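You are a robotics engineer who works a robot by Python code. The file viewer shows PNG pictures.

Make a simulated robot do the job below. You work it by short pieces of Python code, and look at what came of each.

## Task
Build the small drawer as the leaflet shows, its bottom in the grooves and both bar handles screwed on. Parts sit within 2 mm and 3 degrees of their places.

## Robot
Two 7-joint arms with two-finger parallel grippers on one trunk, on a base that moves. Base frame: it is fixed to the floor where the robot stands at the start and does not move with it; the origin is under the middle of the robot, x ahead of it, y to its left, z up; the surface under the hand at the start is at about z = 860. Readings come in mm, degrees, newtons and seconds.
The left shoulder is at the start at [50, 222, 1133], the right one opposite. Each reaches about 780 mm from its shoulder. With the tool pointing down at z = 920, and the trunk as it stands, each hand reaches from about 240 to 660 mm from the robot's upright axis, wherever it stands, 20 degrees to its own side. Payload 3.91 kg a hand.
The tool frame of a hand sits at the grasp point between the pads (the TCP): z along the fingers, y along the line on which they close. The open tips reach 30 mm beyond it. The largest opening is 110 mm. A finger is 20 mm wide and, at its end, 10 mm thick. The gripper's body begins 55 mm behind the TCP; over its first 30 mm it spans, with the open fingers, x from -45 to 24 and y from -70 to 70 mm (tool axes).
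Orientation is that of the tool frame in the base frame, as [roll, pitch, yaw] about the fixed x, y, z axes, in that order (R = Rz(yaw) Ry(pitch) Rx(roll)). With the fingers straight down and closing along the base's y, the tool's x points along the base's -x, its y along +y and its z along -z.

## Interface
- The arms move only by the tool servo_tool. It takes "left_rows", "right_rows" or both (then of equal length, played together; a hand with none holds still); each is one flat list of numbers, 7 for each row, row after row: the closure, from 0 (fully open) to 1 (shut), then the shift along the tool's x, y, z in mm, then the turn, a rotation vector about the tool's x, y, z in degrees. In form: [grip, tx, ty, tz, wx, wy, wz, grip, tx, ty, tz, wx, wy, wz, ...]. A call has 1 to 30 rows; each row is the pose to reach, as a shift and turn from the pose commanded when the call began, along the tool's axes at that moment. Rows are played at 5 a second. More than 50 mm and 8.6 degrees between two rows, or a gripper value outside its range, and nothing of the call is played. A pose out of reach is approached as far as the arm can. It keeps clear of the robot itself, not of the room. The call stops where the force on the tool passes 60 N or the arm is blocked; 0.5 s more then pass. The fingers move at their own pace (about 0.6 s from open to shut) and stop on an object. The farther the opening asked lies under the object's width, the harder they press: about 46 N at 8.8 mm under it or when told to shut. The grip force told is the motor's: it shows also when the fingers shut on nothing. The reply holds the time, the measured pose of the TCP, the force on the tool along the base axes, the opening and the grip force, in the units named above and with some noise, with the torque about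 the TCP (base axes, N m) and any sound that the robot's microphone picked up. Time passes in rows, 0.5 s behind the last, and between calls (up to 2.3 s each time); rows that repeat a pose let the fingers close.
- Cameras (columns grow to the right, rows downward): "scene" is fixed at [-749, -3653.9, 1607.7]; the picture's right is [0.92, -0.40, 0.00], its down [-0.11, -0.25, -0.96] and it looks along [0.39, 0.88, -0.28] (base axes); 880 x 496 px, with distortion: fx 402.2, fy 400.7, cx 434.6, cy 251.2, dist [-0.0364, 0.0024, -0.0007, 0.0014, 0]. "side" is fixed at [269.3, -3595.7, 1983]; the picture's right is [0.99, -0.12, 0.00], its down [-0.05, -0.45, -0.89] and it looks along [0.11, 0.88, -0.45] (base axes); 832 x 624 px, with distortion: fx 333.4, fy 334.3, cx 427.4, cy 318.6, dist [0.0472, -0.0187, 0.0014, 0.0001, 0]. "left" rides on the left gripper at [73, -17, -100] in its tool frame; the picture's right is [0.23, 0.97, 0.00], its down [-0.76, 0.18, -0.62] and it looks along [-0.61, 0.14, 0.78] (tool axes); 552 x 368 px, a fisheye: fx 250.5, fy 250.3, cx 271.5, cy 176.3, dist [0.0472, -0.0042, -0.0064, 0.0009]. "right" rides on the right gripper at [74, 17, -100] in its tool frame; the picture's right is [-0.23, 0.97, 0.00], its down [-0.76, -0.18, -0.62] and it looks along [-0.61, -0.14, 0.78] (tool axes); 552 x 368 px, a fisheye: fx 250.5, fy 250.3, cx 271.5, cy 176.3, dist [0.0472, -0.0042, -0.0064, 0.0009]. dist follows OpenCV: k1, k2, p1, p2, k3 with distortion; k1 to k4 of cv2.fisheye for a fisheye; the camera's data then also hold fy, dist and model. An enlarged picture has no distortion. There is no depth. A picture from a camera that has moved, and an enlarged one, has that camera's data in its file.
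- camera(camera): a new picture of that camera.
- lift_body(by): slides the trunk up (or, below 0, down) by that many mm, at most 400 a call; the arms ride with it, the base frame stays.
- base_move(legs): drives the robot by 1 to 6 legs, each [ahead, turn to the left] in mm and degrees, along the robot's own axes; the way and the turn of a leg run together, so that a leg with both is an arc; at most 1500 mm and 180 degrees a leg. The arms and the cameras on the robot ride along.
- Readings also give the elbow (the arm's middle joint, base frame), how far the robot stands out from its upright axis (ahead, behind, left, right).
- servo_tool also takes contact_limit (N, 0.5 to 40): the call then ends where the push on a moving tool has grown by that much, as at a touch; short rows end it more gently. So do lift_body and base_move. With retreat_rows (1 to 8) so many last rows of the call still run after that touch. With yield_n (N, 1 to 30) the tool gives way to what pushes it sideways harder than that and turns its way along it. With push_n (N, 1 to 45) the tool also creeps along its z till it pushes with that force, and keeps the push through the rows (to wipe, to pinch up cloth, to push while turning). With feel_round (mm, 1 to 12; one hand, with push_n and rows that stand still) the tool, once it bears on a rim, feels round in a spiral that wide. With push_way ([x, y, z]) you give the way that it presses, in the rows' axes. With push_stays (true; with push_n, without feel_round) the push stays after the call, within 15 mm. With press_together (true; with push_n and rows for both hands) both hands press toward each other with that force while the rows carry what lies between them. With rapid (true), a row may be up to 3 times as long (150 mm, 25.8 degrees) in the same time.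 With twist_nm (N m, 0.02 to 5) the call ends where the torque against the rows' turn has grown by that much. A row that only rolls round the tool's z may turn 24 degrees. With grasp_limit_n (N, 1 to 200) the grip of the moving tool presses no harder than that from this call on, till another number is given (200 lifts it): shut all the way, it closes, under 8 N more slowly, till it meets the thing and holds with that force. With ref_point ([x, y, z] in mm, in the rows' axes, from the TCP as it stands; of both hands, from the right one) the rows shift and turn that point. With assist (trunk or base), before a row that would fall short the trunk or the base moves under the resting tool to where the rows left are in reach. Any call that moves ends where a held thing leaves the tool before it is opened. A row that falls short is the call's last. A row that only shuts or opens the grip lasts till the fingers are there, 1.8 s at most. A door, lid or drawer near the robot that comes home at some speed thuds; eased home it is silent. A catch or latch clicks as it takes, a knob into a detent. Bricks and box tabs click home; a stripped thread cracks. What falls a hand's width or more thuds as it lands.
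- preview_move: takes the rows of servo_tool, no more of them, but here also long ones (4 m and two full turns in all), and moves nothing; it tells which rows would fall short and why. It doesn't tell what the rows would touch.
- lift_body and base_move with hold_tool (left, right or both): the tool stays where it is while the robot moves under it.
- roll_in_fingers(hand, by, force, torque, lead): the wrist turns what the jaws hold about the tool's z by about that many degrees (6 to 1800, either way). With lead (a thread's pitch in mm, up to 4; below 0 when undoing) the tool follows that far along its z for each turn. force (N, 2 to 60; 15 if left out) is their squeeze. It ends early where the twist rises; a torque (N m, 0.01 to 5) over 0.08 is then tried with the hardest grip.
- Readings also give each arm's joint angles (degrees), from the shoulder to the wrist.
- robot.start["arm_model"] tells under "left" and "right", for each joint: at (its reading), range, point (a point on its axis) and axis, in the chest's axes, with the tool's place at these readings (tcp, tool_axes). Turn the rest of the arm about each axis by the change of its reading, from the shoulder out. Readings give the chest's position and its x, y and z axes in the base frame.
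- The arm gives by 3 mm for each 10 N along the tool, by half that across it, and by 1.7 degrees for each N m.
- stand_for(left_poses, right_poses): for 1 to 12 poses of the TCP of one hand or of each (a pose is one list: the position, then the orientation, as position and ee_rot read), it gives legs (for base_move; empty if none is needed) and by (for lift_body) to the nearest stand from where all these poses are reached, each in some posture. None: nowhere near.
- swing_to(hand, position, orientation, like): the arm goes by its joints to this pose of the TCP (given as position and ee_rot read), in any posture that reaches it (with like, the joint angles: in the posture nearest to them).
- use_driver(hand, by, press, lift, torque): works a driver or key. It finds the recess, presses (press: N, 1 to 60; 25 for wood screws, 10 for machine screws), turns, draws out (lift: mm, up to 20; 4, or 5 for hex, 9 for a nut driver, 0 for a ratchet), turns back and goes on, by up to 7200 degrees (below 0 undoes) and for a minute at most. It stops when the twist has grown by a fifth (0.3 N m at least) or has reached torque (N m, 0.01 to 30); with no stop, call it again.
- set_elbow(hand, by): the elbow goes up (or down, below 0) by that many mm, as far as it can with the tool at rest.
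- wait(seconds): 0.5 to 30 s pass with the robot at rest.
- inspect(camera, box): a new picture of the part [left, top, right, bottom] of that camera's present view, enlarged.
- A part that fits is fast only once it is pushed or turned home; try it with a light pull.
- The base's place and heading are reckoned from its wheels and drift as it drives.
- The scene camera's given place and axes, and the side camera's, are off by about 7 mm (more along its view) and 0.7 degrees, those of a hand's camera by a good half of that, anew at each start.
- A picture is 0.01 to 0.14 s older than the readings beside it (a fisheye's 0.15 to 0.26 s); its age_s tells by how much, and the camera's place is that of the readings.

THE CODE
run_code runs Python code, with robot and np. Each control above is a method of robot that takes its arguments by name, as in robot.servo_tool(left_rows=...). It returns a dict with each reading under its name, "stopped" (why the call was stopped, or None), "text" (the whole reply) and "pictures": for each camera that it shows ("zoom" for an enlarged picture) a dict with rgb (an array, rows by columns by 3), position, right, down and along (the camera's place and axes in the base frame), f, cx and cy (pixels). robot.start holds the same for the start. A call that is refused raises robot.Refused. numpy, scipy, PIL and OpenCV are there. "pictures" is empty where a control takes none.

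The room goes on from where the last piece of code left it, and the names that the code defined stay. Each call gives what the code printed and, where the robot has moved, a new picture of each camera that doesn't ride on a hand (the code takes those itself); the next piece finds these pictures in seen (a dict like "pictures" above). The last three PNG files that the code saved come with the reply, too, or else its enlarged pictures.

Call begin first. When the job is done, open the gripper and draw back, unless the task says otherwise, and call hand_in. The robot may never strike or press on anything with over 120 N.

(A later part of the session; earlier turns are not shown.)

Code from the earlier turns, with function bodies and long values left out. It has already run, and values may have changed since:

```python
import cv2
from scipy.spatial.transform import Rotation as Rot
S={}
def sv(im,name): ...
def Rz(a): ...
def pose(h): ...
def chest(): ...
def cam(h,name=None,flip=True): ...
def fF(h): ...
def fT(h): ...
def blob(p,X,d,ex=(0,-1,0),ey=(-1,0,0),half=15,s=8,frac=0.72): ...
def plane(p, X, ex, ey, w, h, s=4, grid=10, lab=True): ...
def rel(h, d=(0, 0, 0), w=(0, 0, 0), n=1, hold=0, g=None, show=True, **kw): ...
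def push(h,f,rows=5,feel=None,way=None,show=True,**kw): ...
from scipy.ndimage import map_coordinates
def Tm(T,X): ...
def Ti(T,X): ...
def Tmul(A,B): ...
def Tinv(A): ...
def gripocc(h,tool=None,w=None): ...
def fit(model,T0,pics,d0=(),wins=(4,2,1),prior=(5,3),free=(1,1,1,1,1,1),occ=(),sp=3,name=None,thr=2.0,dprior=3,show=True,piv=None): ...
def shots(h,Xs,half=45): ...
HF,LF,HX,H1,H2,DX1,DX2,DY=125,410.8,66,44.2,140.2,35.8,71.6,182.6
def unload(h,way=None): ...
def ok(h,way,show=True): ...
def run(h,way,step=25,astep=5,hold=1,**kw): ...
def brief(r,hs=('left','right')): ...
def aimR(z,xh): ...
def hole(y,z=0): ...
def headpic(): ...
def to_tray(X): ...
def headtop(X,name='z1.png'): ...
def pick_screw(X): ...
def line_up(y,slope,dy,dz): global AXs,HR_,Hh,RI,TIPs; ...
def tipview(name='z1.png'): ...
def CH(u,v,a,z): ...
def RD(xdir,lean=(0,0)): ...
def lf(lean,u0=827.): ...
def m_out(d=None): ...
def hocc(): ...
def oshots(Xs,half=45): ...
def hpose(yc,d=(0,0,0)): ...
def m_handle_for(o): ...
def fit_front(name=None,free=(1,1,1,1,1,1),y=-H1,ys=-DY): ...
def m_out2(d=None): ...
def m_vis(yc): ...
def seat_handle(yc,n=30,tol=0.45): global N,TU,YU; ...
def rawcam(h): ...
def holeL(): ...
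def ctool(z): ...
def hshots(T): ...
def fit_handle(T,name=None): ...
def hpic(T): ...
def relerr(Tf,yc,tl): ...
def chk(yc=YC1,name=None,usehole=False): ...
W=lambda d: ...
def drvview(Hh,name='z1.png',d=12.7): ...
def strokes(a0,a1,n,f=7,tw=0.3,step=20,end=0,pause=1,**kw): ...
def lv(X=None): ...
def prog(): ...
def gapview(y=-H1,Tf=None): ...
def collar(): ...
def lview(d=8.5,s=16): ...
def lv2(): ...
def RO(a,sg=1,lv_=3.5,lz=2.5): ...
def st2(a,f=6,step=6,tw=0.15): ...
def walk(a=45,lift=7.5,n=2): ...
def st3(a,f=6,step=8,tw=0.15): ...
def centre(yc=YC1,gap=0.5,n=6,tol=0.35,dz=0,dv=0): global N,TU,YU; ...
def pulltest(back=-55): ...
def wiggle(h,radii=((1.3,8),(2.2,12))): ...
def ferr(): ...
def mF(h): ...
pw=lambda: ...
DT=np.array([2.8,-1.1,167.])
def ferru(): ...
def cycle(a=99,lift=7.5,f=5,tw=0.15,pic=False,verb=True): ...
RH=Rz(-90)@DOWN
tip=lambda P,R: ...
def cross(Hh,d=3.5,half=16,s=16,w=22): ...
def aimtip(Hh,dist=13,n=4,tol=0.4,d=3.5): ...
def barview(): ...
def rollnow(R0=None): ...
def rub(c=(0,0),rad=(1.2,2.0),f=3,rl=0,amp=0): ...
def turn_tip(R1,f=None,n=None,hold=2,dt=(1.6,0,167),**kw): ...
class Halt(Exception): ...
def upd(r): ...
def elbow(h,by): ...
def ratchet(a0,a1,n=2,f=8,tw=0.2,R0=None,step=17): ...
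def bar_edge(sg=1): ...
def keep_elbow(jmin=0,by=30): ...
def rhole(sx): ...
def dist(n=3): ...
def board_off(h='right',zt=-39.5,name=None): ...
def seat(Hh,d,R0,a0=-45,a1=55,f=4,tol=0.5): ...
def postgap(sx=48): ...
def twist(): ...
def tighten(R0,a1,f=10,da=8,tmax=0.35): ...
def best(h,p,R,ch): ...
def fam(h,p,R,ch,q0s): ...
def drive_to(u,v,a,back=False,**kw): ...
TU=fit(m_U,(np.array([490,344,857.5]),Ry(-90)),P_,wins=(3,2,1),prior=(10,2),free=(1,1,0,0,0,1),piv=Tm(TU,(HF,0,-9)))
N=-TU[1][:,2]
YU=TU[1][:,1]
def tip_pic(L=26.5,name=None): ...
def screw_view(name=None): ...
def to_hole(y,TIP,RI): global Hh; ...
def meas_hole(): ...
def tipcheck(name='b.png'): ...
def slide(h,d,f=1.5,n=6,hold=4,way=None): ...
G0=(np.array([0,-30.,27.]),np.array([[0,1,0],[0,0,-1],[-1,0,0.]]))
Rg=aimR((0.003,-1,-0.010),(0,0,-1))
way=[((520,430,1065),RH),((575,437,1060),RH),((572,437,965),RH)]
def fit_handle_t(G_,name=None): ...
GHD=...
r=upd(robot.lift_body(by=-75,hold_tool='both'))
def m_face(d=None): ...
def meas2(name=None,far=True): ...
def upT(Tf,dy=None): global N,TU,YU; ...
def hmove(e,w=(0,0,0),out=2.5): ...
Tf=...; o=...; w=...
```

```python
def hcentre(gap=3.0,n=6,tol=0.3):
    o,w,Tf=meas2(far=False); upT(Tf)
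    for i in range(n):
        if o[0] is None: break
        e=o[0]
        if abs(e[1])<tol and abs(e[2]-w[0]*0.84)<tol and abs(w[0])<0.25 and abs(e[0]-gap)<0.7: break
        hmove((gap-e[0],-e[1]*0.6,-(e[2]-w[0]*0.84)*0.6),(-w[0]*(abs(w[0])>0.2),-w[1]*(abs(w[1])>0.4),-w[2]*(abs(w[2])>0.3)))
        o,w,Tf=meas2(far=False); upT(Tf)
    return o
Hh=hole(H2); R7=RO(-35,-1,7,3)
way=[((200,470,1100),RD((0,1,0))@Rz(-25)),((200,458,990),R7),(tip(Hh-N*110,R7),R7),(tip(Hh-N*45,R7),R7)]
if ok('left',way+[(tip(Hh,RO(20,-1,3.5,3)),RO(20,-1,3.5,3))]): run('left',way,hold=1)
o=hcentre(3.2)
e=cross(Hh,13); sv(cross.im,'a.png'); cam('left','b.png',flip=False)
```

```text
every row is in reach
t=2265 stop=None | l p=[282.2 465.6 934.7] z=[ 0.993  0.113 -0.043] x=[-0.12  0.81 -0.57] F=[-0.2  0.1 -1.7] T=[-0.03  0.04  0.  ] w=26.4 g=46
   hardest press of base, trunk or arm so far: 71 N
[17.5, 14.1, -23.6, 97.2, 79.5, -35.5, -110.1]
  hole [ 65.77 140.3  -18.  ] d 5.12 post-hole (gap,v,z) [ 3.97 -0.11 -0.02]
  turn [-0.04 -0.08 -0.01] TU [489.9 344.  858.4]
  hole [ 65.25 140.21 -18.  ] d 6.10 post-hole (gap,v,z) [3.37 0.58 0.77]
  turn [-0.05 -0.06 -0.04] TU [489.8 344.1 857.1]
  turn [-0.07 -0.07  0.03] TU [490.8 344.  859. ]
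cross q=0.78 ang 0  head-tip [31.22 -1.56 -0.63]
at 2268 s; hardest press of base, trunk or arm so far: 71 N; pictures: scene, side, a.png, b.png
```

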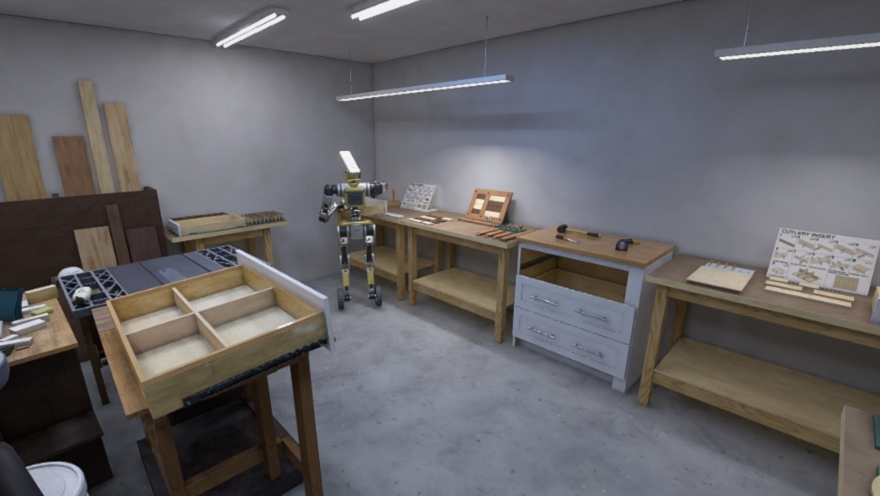

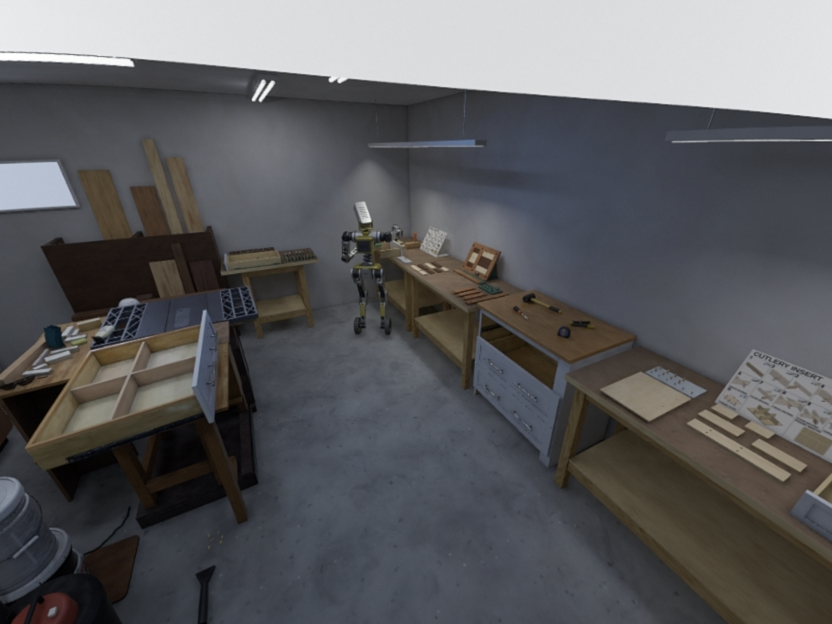

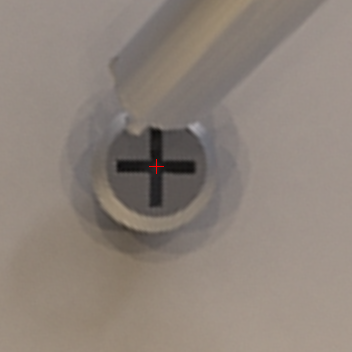

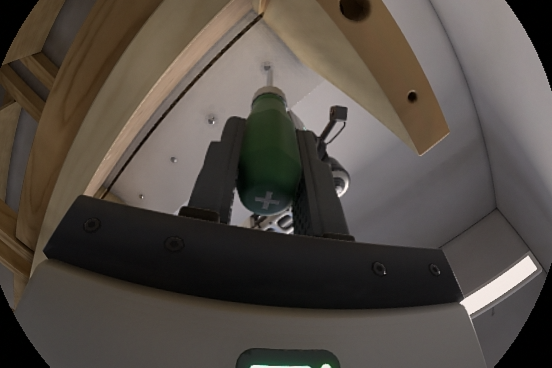

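```python
def rim(z,X,Tf,r0=2.45,s=16,half=6):
    im=plane(z,X,Tf[1][:,1],-Tf[1][:,0],2*half,2*half,s,0); g=cv2.GaussianBlur(im.astype(np.float32).mean(2),(0,0),1.5)
    th=np.radians(np.arange(-100,101,10)); best=None; cs=np.arange(-3,3.01,0.06)
    CX,CY=np.meshgrid(cs,cs); sc=np.zeros_like(CX)
    for t in th:
        dx,dy=np.sin(t),-np.cos(t); f=lambda r:map_coordinates(g,[(CY+dy*r+half)*s-.5,(CX+dx*r+half)*s-.5],order=1)
        sc+=f(r0+0.25)-f(r0-0.25)
    i=np.unravel_index(sc.argmax(),sc.shape); cx,cy=CX[i],CY[i]; cv2.circle(im,(int((cx+half)*s),int((cy+half)*s)),int(r0*s),(255,0,0),1)
    return X+Tf[1][:,1]*cx-Tf[1][:,0]*cy,sc.max()/len(th),im
def meas2(name=None,far=False):
    P_=shots('right',[hole(H2,-18),Tm(TU,(HF,150,-9)),Tm(TU,(HF,100,-9)),Tm(TU,(0,130,-18))],40); tl=ctool(P_[0])
    Tf=fit(m_face,TU,P_[1:],wins=(4,2,1),prior=(4,0.4),name=name,piv=P_[0]['position'],show=bool(name)); Th=Tmul(tl,GHD)
    Y,q,im=rim(P_[0],Tm(Tf,(HX,H2,-18)),Tf); y=Ti(Tf,Y); Tf=(Tf[0]+Tf[1][:,1]*(y[1]-H2),Tf[1])
    e=Tm(Th,(0,48,0))-Y; o=np.array([e@-Tf[1][:,2],e@Tf[1][:,1],e@Tf[1][:,0]]); w=np.degrees(Rot.from_matrix(Th[1]@Tf[1].T).as_rotvec())
    print('  hole x %.2f q %.0f'%(y[0],q),'post-hole (gap,v,z)',np.round(o,2),'turn',np.round(w,2)); meas2.im=im; return [o],w,Tf
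o=hcentre(3.0); sv(np.hstack([gapview(H2),cv2.resize(meas2.im,(552,552))]),'a.png')
```

```text
hole x 65.82 q 35 post-hole (gap,v,z) [ 2.24  0.43 -0.54] turn [-0.05 -0.07  0.03]
  hole x 65.82 q 49 post-hole (gap,v,z) [ 4.18 -0.93  0.09] turn [-0.05 -0.06 -0.04]
  hole x 65.76 q 39 post-hole (gap,v,z) [ 2.36  0.15 -0.77] turn [-0.04 -0.09  0.01]
  hole x 65.76 q 42 post-hole (gap,v,z) [ 2.98 -1.25  0.43] turn [-0.03 -0.07 -0.01]
  hole x 65.76 q 40 post-hole (gap,v,z) [2.86 0.79 0.17] turn [-0.03 -0.05 -0.03]
  hole x 65.82 q 41 post-hole (gap,v,z) [ 2.89 -0.48 -0.12] turn [-0.03 -0.1  -0.01]
  hole x 65.82 q 52 post-hole (gap,v,z) [ 3.25  0.77 -0.72] turn [-0.07 -0.07 -0.01]
at 2278 s; hardest press of base, trunk or arm so far: 71 N; pictures: scene, side, a.png
```

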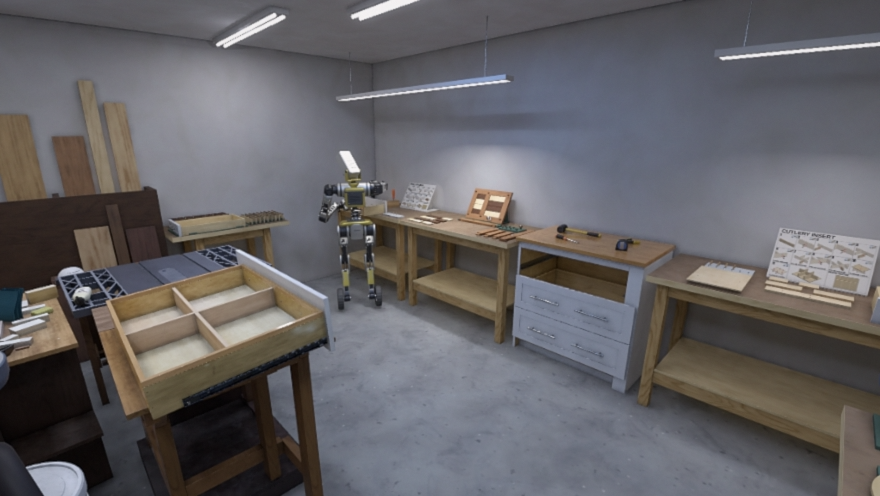

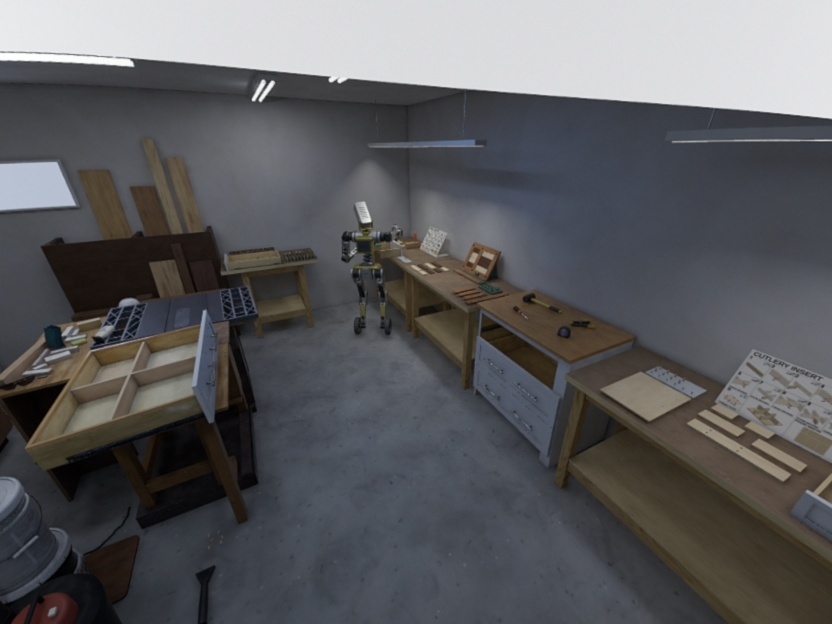

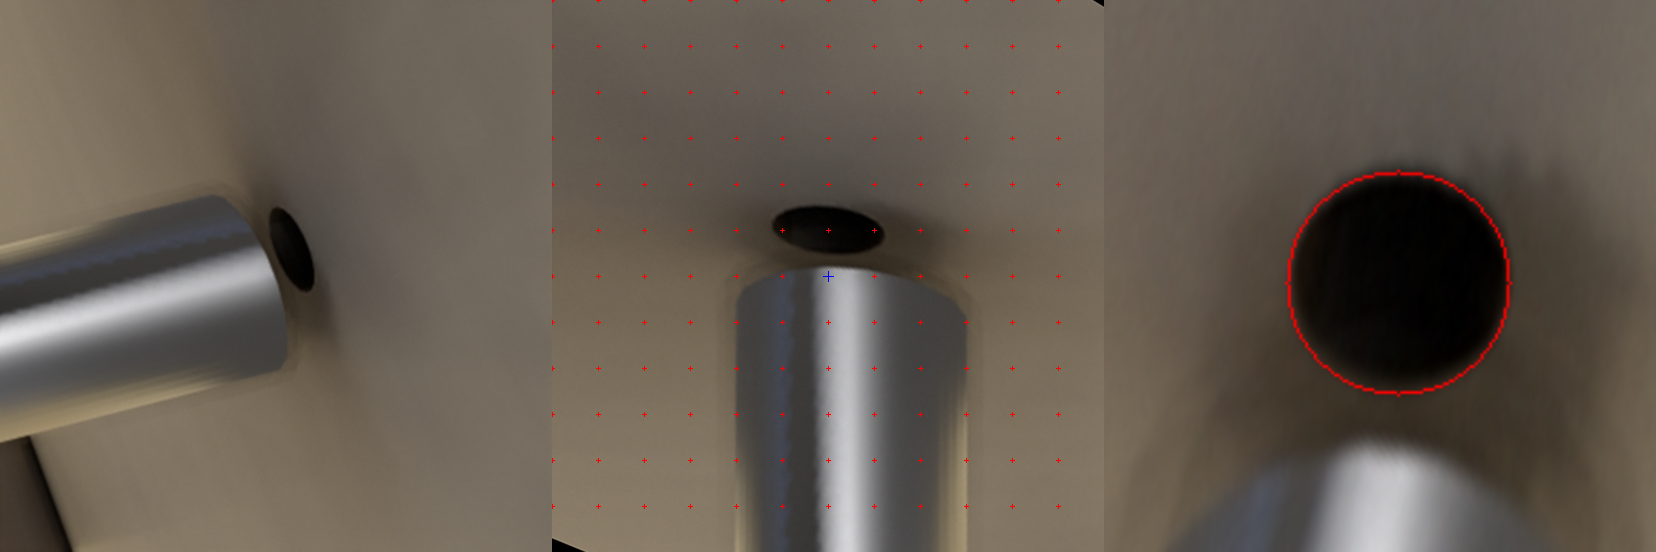

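```python
def hcentre(gap=2.6,n=20,tol=0.3,dz=-0.15,k=0.2):
    o,w,Tf=meas2(); upT(Tf)
    for i in range(n):
        e=o[0]-[gap,0,dz]
        if abs(e[1])<tol and abs(e[2])<tol and abs(e[0])<1.0: break
        hmove(-e*k,out=2.0); o,w,Tf=meas2(); upT(Tf)
    return o
o=hcentre()
Hh=hole(H2); e=aimtip(Hh,dist=20,d=13,tol=0.5); sv(cv2.resize(cross.im,None,fx=2,fy=2),'a.png'); print(S['left_joint angles'])
```

```text
hole x 65.82 q 42 post-hole (gap,v,z) [ 3.27  0.76 -0.68] turn [-0.08 -0.05 -0.01]
  hole x 65.82 q 43 post-hole (gap,v,z) [ 3.38  1.01 -0.02] turn [-0.03 -0.05 -0.04]
  hole x 65.76 q 46 post-hole (gap,v,z) [ 3.27  0.17 -0.32] turn [-0.07 -0.07  0.01]
cross q=0.78 ang 0  head-tip [30.9  -1.61 -0.68]
cross q=0.70 ang 0  head-tip [20.01 -1.15 -1.18]
cross q=0.61 ang 0  head-tip [20.43  0.25 -0.7 ]
cross q=0.39 ang 65  head-tip [20.29 -2.27 -0.25]
no cross
[18.3, 13.0, -24.5, 95.9, 78.8, -35.0, -110.2]
at 2286 s; hardest press of base, trunk or arm so far: 71 N; pictures: scene, side, a.png
```

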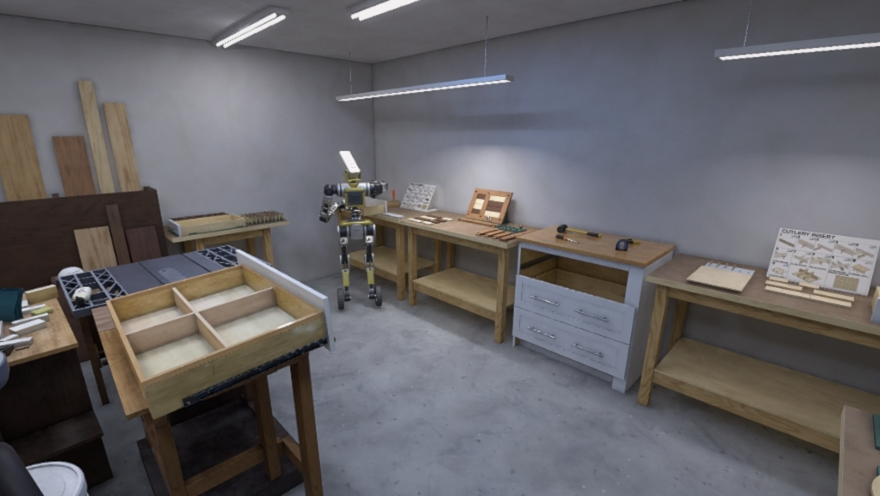

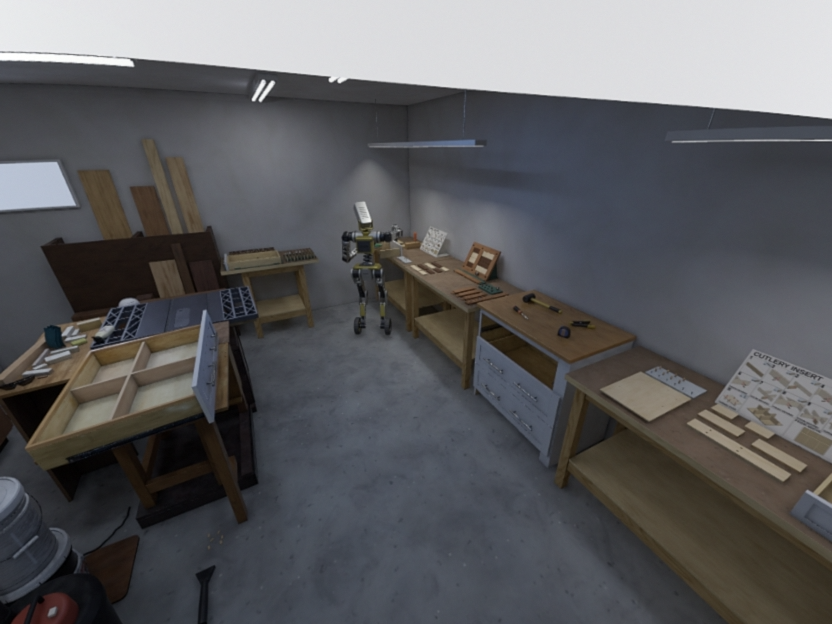

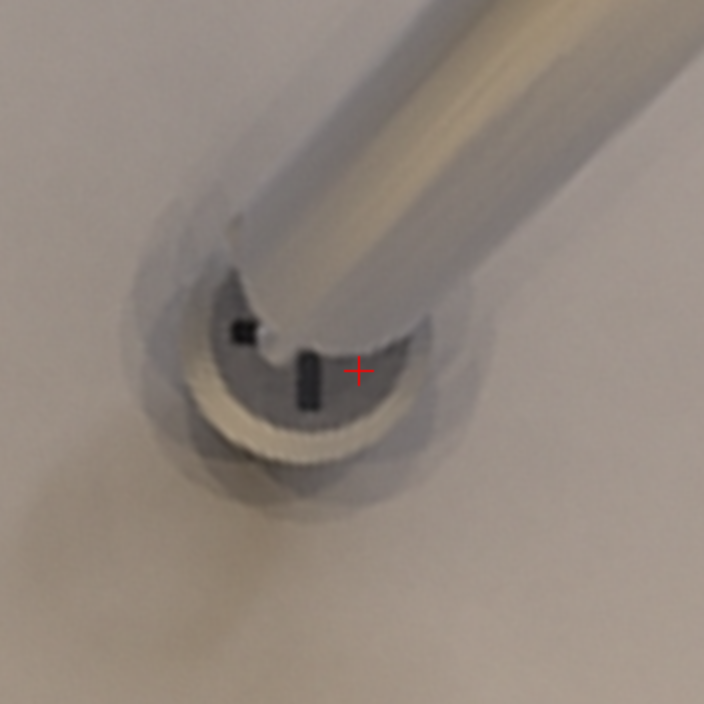

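```python
R35=RO(0,-1,3.5,2)
rel('left',W((15,-0.6,1.1)),n=3,hold=1,show=False)
turn_tip(R35@Rz(-30),dt=DT,contact_limit=3); 
u0=pose('left')[0]@N
for i in range(4):
    r=push('left',2.5,rows=6,way=N,show=False); print(round(pose('left')[0]@N-u0,1),fF('left'),fF('right'))
    if -fF('left')@N>2 and pose('left')[0]@N-u0>8: break
def depth(n=3):
    d=[]
    for i in range(n):
        a=cam('left'); b=cam('right'); d.append(Ti(Tmul(ctool(b),GHD),Tm(ctool(a),(1.6,0,167)))[2])
    return np.round(np.mean(d),1)
print('tip to post end',depth(5)); o=meas2(); sv(np.hstack([gapview(H2),cv2.resize(lview(6,16),(552,552))]),'a.png')
```

```text
t=2288 stop=None | l p=[307.  472.8 931.6] z=[ 0.998  0.053 -0.032] x=[-0.06  0.86 -0.5 ] F=[-0.9  0.8 -0.6] T=[0.02 0.   0.01] w=26.4 g=46
   hardest press of base, trunk or arm so far: 71 N
4.5 [-0.21  0.29 -0.1 ] [-0.34  0.23 -1.4 ]
9.7 [-0.03  0.22 -0.7 ] [-0.18 -0.79 -1.3 ]
12.1 [-2.24 -0.89 -0.2 ] [ 1.99 -0.09  0.2 ]
tip to post end 27.9
  hole x 66.00 q 25 post-hole (gap,v,z) [ 3.85 -0.09 -0.52] turn [-0.02 -0.1  -0.13]
at 2293 s; hardest press of base, trunk or arm so far: 71 N; pictures: scene, side, a.png
```

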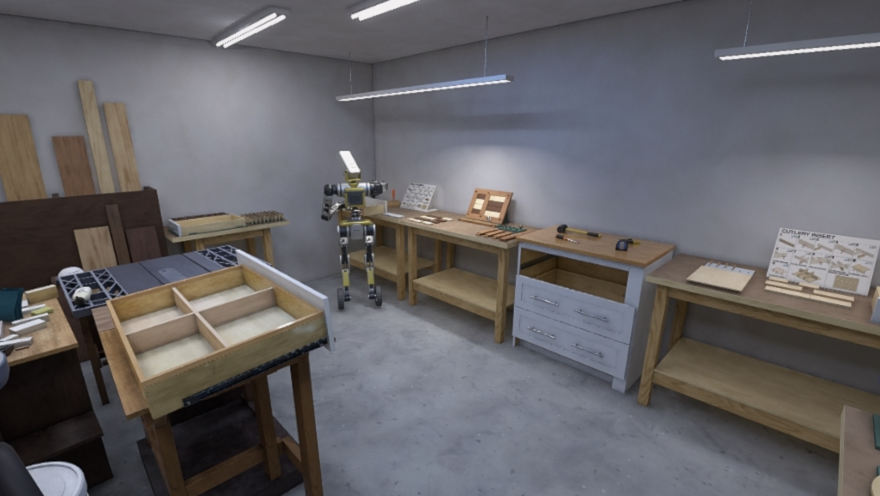

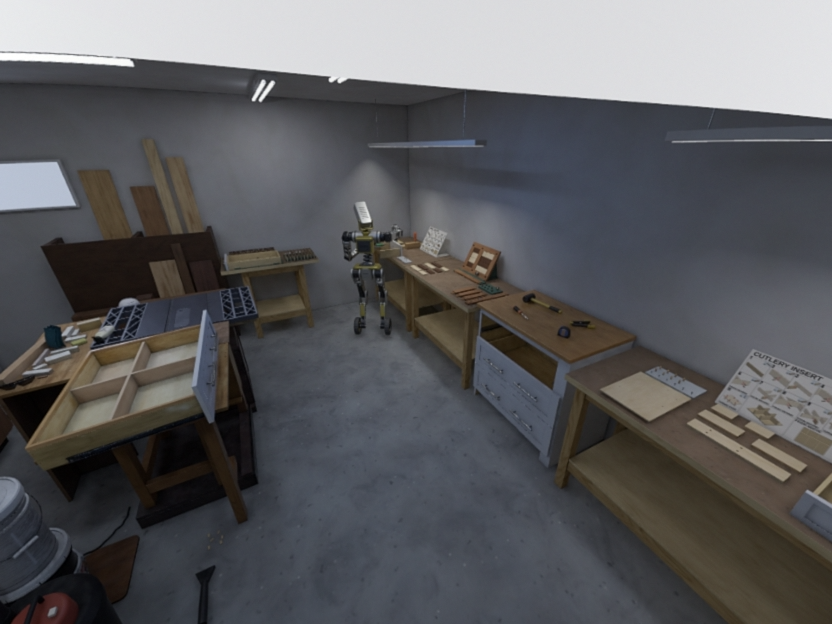

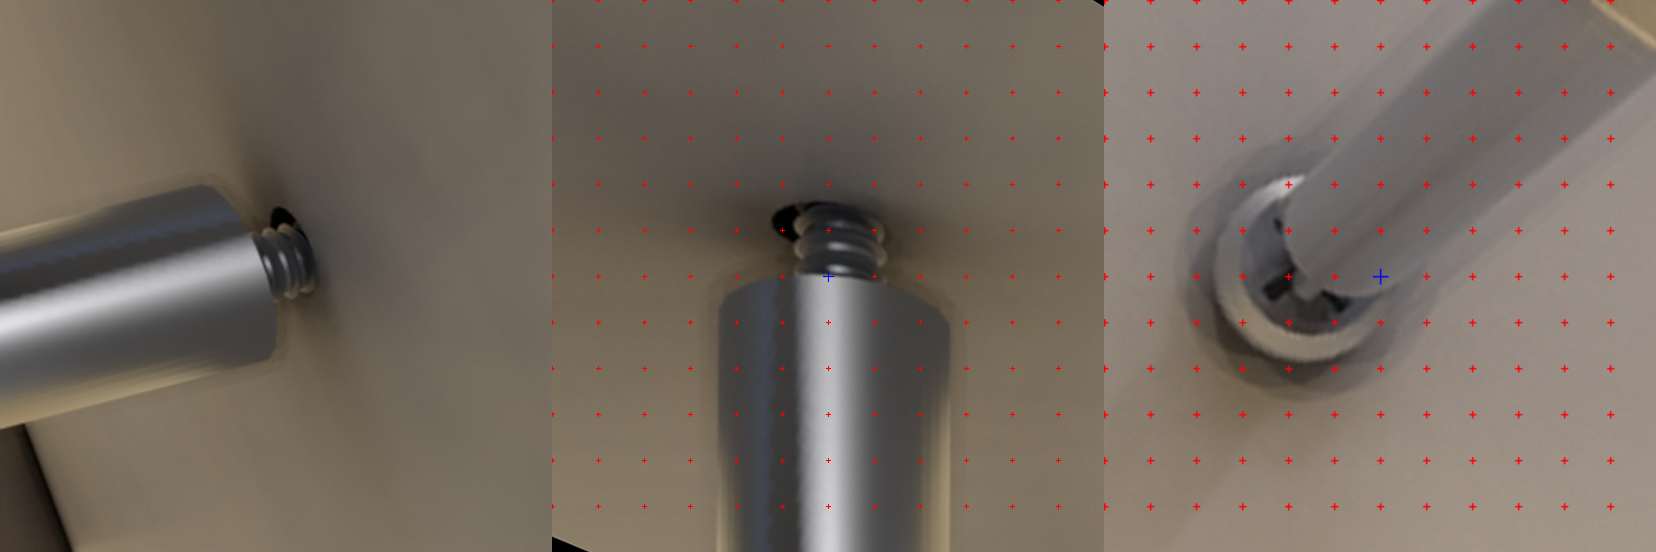

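```python
r=st2(50,f=4,step=4); print(depth(5),S['left_joint angles']); ims=[gapview(H2)[:,552:]]
r=st2(-56,f=5,step=8,tw=None); print(depth(5)); i0=lview(6,16)
r=st2(56,f=6,step=6); print(depth(5)); ims.append(gapview(H2)[:,552:])
sv(np.hstack(ims+[cv2.resize(i0,(552,552))]),'a.png')
```

```text
t=2296 stop=None | l p=[321.8 472.7 931.7] z=[ 0.998  0.048 -0.041] x=[-0.03  0.94  0.34] F=[-3.2 -0.8 -1.6] T=[-0.01  0.15 -0.07] w=26.4 g=46
   hardest press of base, trunk or arm so far: 71 N
   right [ 3.79  1.07 -0.7 ] [ 0.06 -0.1  -0.24]
24.1 [25.1, 10.9, -27.8, 86.6, 86.3, -35.6, -171.7]
t=2298 stop=None | l p=[322.9 472.1 931.4] z=[ 0.998  0.054 -0.031] x=[-0.06  0.81 -0.59] F=[-3.4 -0.9 -0.1] T=[-0.01 -0.04 -0.07] w=26.4 g=46
   hardest press of base, trunk or arm so far: 71 N
   right [ 4.37  2.35 -1.6 ] [ 0.07 -0.09 -0.27]
24.3
t=2300 stop=None | l p=[323.6 473.1 930.6] z=[ 0.998  0.053 -0.039] x=[-0.04  0.94  0.34] F=[-8.1 -0.7 -1.1] T=[-0.    0.19 -0.11] w=26.4 g=46
   hardest press of base, trunk or arm so far: 71 N
   right [ 6.28  1.76 -0.5 ] [ 0.09 -0.13 -0.28]
25.6
at 2300 s; hardest press of base, trunk or arm so far: 71 N; pictures: scene, side, a.png
```

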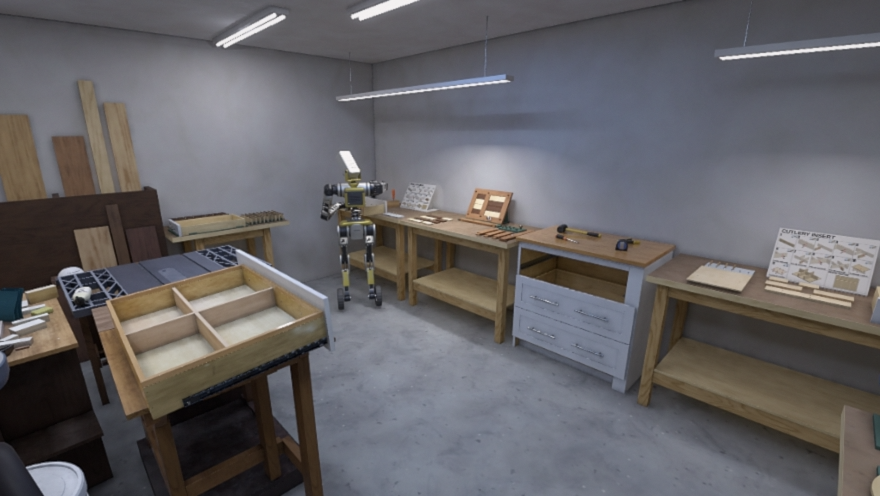

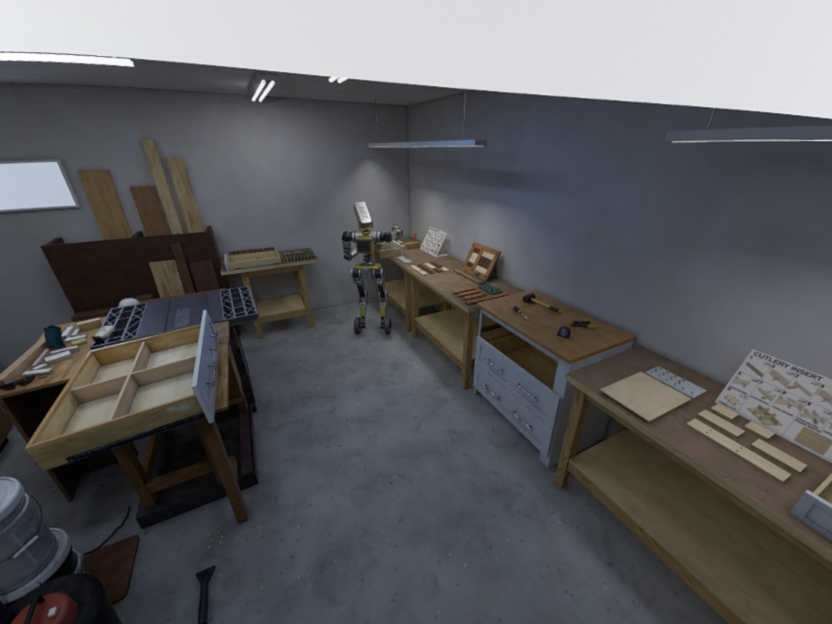

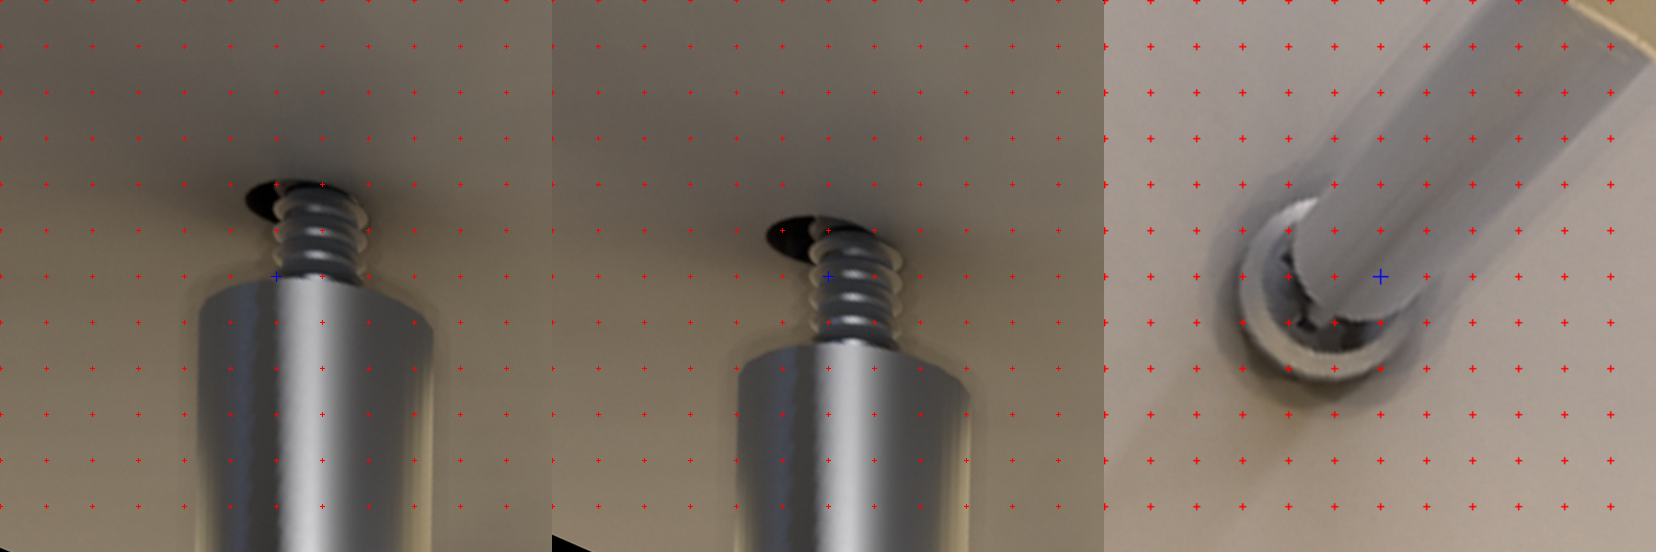

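```python
r=slide('left',W((0,-1.6,0)),f=6,n=3,hold=2)
def ratchetN(a0,a1,n=2,f=8,R0=None,step=17):
    R0=R35 if R0 is None else R0; c=rollnow(R0)
    r=strokes(a0-c,a1-c,n,f=f,tw=None,step=step,end=None,pause=1,push_way=pw())
    j=S['left_joint angles']; print('t%.0f'%r['t'],(r['stopped'] or '')[-45:],'roll %.0f'%rollnow(R0),'j2 %.1f j7 %.0f'%(j[1],j[6]),'FL',fF('left'),'TL',fT('left'),'FR',fF('right'),'depth',depth(4))
    return r
ims=[]
for i in range(3):
    r=ratchetN(-36,18,3,f=7.5,step=18); ims.append(gapview(H2)[:,552:])
    if r['stopped']: break
sv(np.hstack(ims),'a.png')
```

```text
t=2302 stop=None | l p=[323.1 472.4 930.6] z=[ 0.997  0.058 -0.041] x=[-0.04  0.94  0.34] F=[-5.2  0.4 -1.1] T=[-0.01  0.16  0.09] w=26.4 g=46
   hardest press of base, trunk or arm so far: 71 N
t2307  roll 18 j2 10.7 j7 -169 FL [-7.21  0.07 -2.3 ] TL [-0.03  0.22 -0.04] FR [ 6.96  1.3  -1.  ] depth 23.2
t2312  roll 18 j2 10.6 j7 -169 FL [-8.58 -0.18 -1.7 ] TL [-0.02  0.16  0.01] FR [ 7.5   1.31 -1.1 ] depth 22.5
t2317  roll 18 j2 10.5 j7 -170 FL [-7.03 -0.31 -1.8 ] TL [-0.01  0.16 -0.01] FR [ 6.57  0.8  -1.9 ] depth 22.3
at 2317 s; hardest press of base, trunk or arm so far: 71 N; pictures: scene, side, a.png
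```

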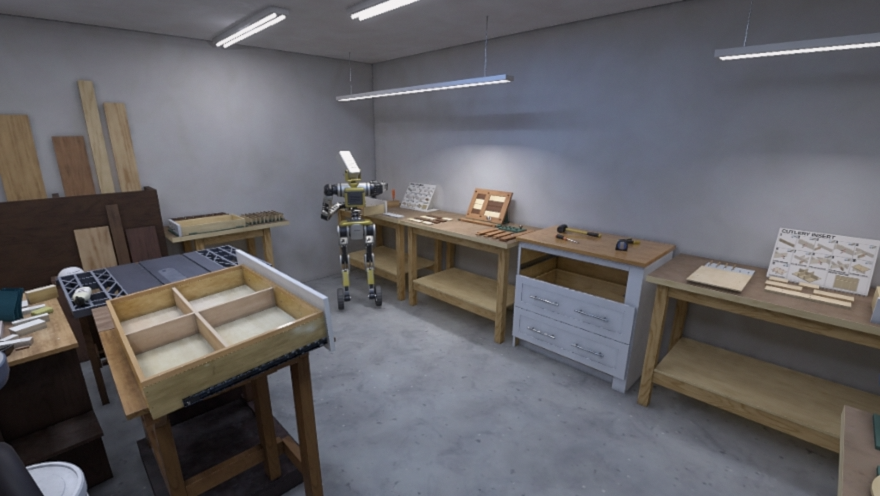

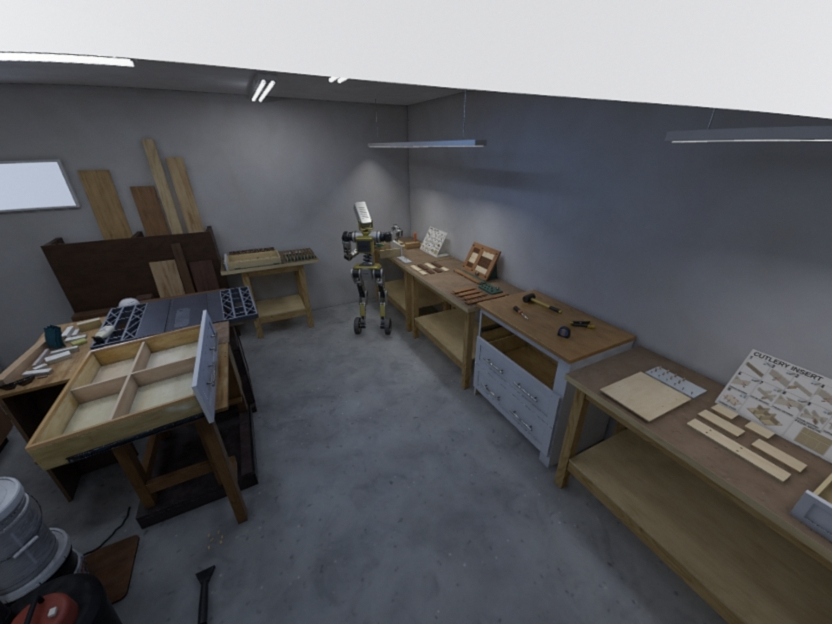

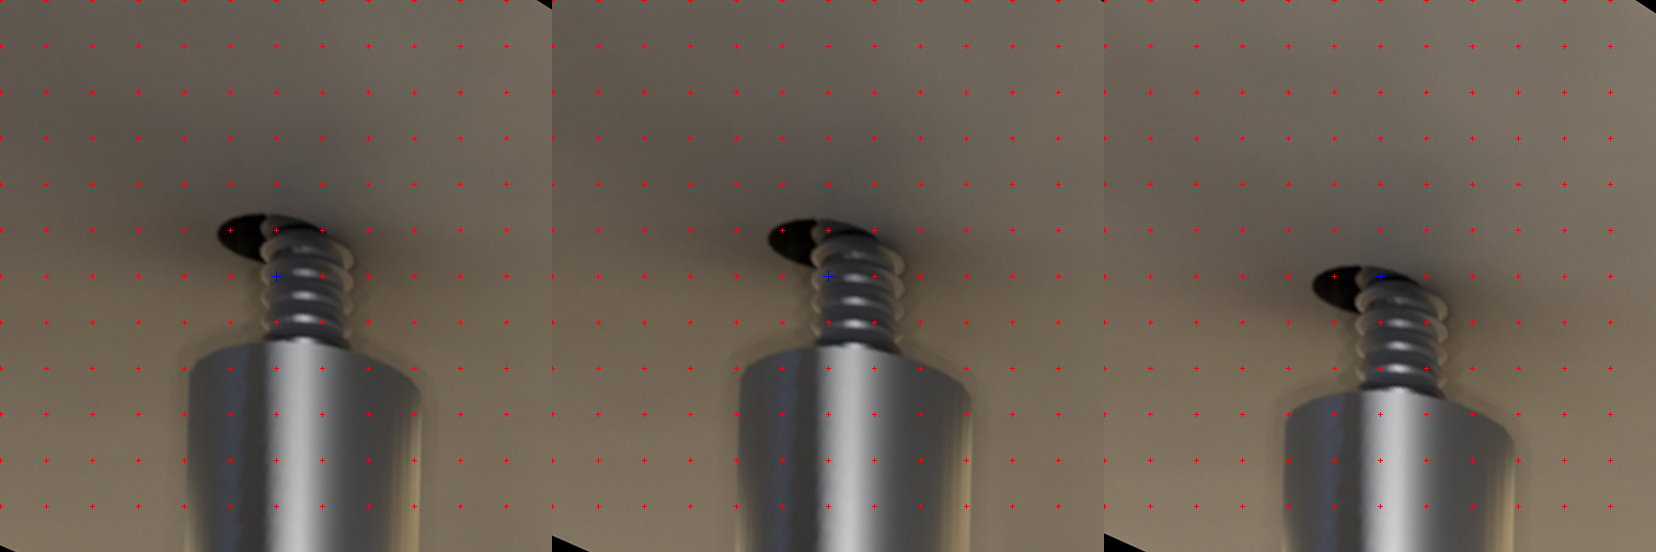

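```python
unload('left',way=N); r=rel('left',-N*14,n=3,hold=1,show=False); r=rel('left',-N*30,n=2,hold=1,show=False)
o,w,Tf=meas2(); upT(Tf); i1=gapview(H2)[:,552:]
r=rel('right',N*2.6,n=2,hold=3); o,w,Tf=meas2(); i2=gapview(H2)[:,552:]
sv(np.hstack([i1,i2]),'a.png')
```

```text
hole x 67.44 q 17 post-hole (gap,v,z) [ 1.38 -0.42 -1.69] turn [0.04 0.22 0.56]
t=2323 stop=None | r p=[545.9 434.3 951.8] z=[ 0.009 -0.004 -1.   ] x=[ 0.  1. -0.] F=[-0.2 -0.2 -1.7] T=[ 0.    0.   -0.01] w=11.0 g=44
   hardest press of base, trunk or arm so far: 71 N
  hole x 65.88 q 30 post-hole (gap,v,z) [4.47 0.08 0.09] turn [-0.01  0.22  0.58]
at 2323 s; hardest press of base, trunk or arm so far: 71 N; pictures: scene, side, a.png
```

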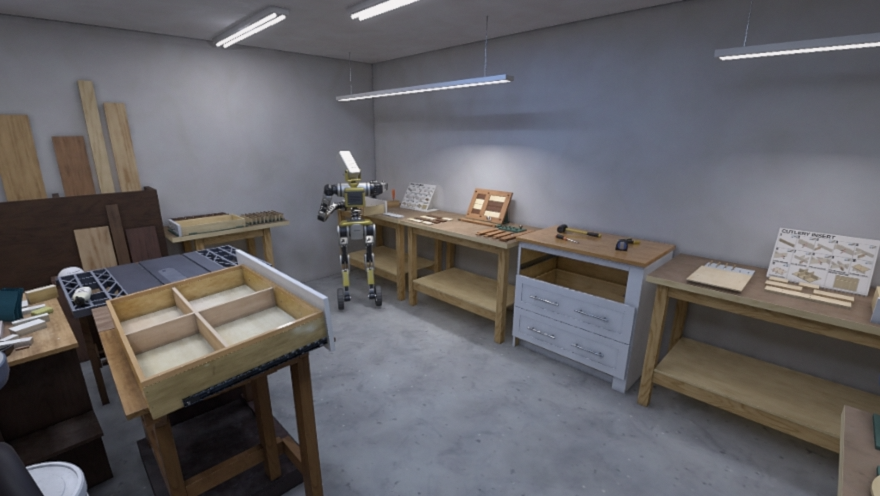

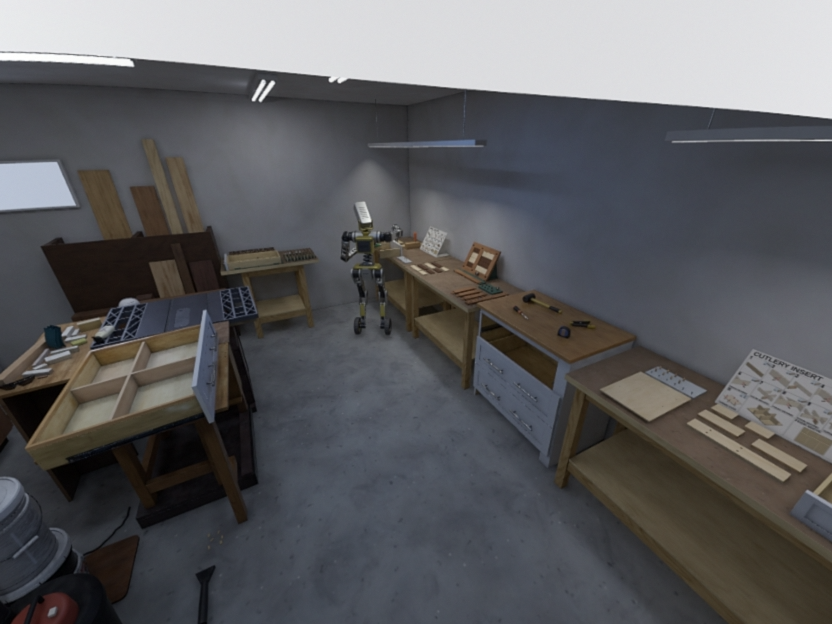

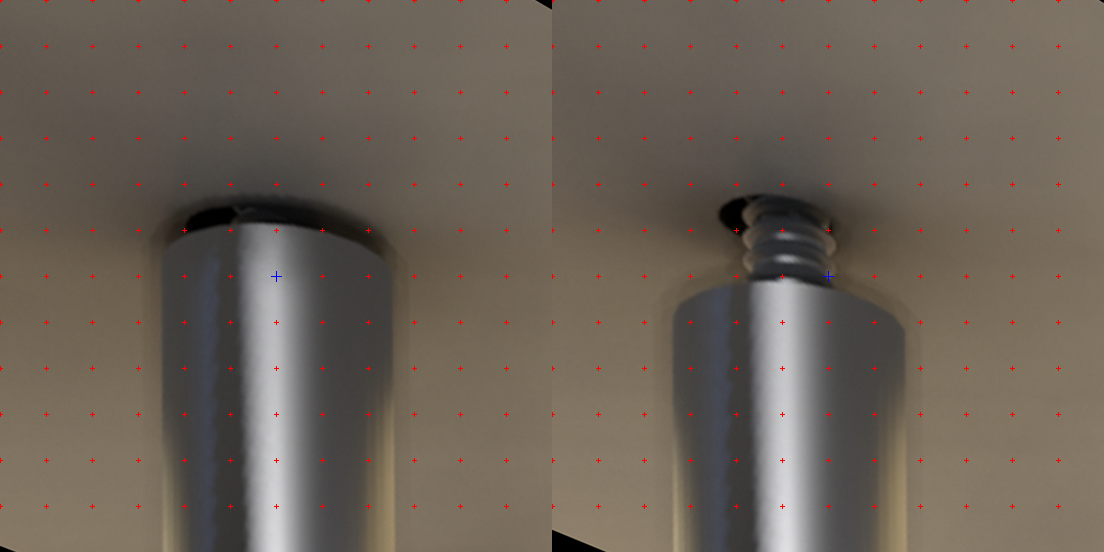

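```python
GHD0=GHD; GHD=fit_handle_t(GHD); print(GHD[0],GHD0[0])
def rim(z,X,Tf,r0=2.45,s=16,half=6):
    X=X+Tf[1][:,0]*(65.82-HX)
    im=plane(z,X,Tf[1][:,1],-Tf[1][:,0],2*half,2*half,s,0); g=cv2.GaussianBlur(im.astype(np.float32).mean(2),(0,0),1.5)
    th=np.radians(np.arange(-100,-29,7)); cs=np.arange(-3.5,3.51,0.05); sc=np.zeros_like(cs)
    for t in th:
        dx,dy=np.sin(t),-np.cos(t); f=lambda r:map_coordinates(g,[(0*cs+dy*r+half)*s-.5,(cs+dx*r+half)*s-.5],order=1)
        sc+=f(r0+0.25)-f(r0-0.25)
    cx=cs[sc.argmax()]; cv2.circle(im,(int((cx+half)*s),int(half*s)),int(r0*s),(255,0,0),1)
    return X+Tf[1][:,1]*cx,sc.max()/len(th),im
o,w,Tf=meas2(); upT(Tf)
hmove((-1.6,-o[0][1],0),(0,-0.2,-0.55),out=1.0)
def hcentre(gap=2.6,n=20,tol=0.3,dz=-0.15,k=0.2,out=1.6):
    o,w,Tf=meas2(); upT(Tf)
    for i in range(n):
        e=o[0]-[gap,0,dz]-[0,0,w[0]*1.68]
        if abs(e[1])<tol and abs(e[2])<tol and abs(e[0])<1.0: break
        hmove(-e*k,out=-out if o[0][0]>gap+0.3 else out); o,w,Tf=meas2(); upT(Tf)
    return o
o=hcentre(2.8); sv(np.hstack([gapview(H2),cv2.resize(meas2.im,(552,552))]),'a.png')
```

```text
fit n=178 med=0.07 in0.4=100% dx [0.1  0.42 0.2 ] dw [0. 0. 0.] dims []
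[  1.9  -29.69  26.73] [  1.48 -29.79  26.93]
  hole x 65.82 q 55 post-hole (gap,v,z) [4.56 0.55 0.35] turn [-0.01  0.21  0.58]
  hole x 65.82 q 44 post-hole (gap,v,z) [2.8  1.01 0.47] turn [-0.03  0.22  0.1 ]
  hole x 65.82 q 29 post-hole (gap,v,z) [2.23 0.78 0.35] turn [-0.02  0.21  0.12]
  hole x 65.82 q 43 post-hole (gap,v,z) [ 2.61  1.18 -0.15] turn [0.09 0.27 0.06]
  hole x 65.82 q 28 post-hole (gap,v,z) [ 2.02  0.6  -0.09] turn [-0.    0.24  0.16]
  hole x 65.82 q 43 post-hole (gap,v,z) [ 2.99  0.6  -0.09] turn [ 0.33 -0.05  0.05]
  hole x 65.82 q 30 post-hole (gap,v,z) [ 2.41  0.16 -0.02] turn [ 0.33 -0.04  0.1 ]
  hole x 65.82 q 21 post-hole (gap,v,z) [2.69 0.23 0.82] turn [ 0.3  -0.05  0.08]
  hole x 65.82 q 13 post-hole (gap,v,z) [ 2.35 -0.22  0.25] turn [ 0.33 -0.08  0.04]
at 2336 s; hardest press of base, trunk or arm so far: 71 N; pictures: scene, side, a.png
```

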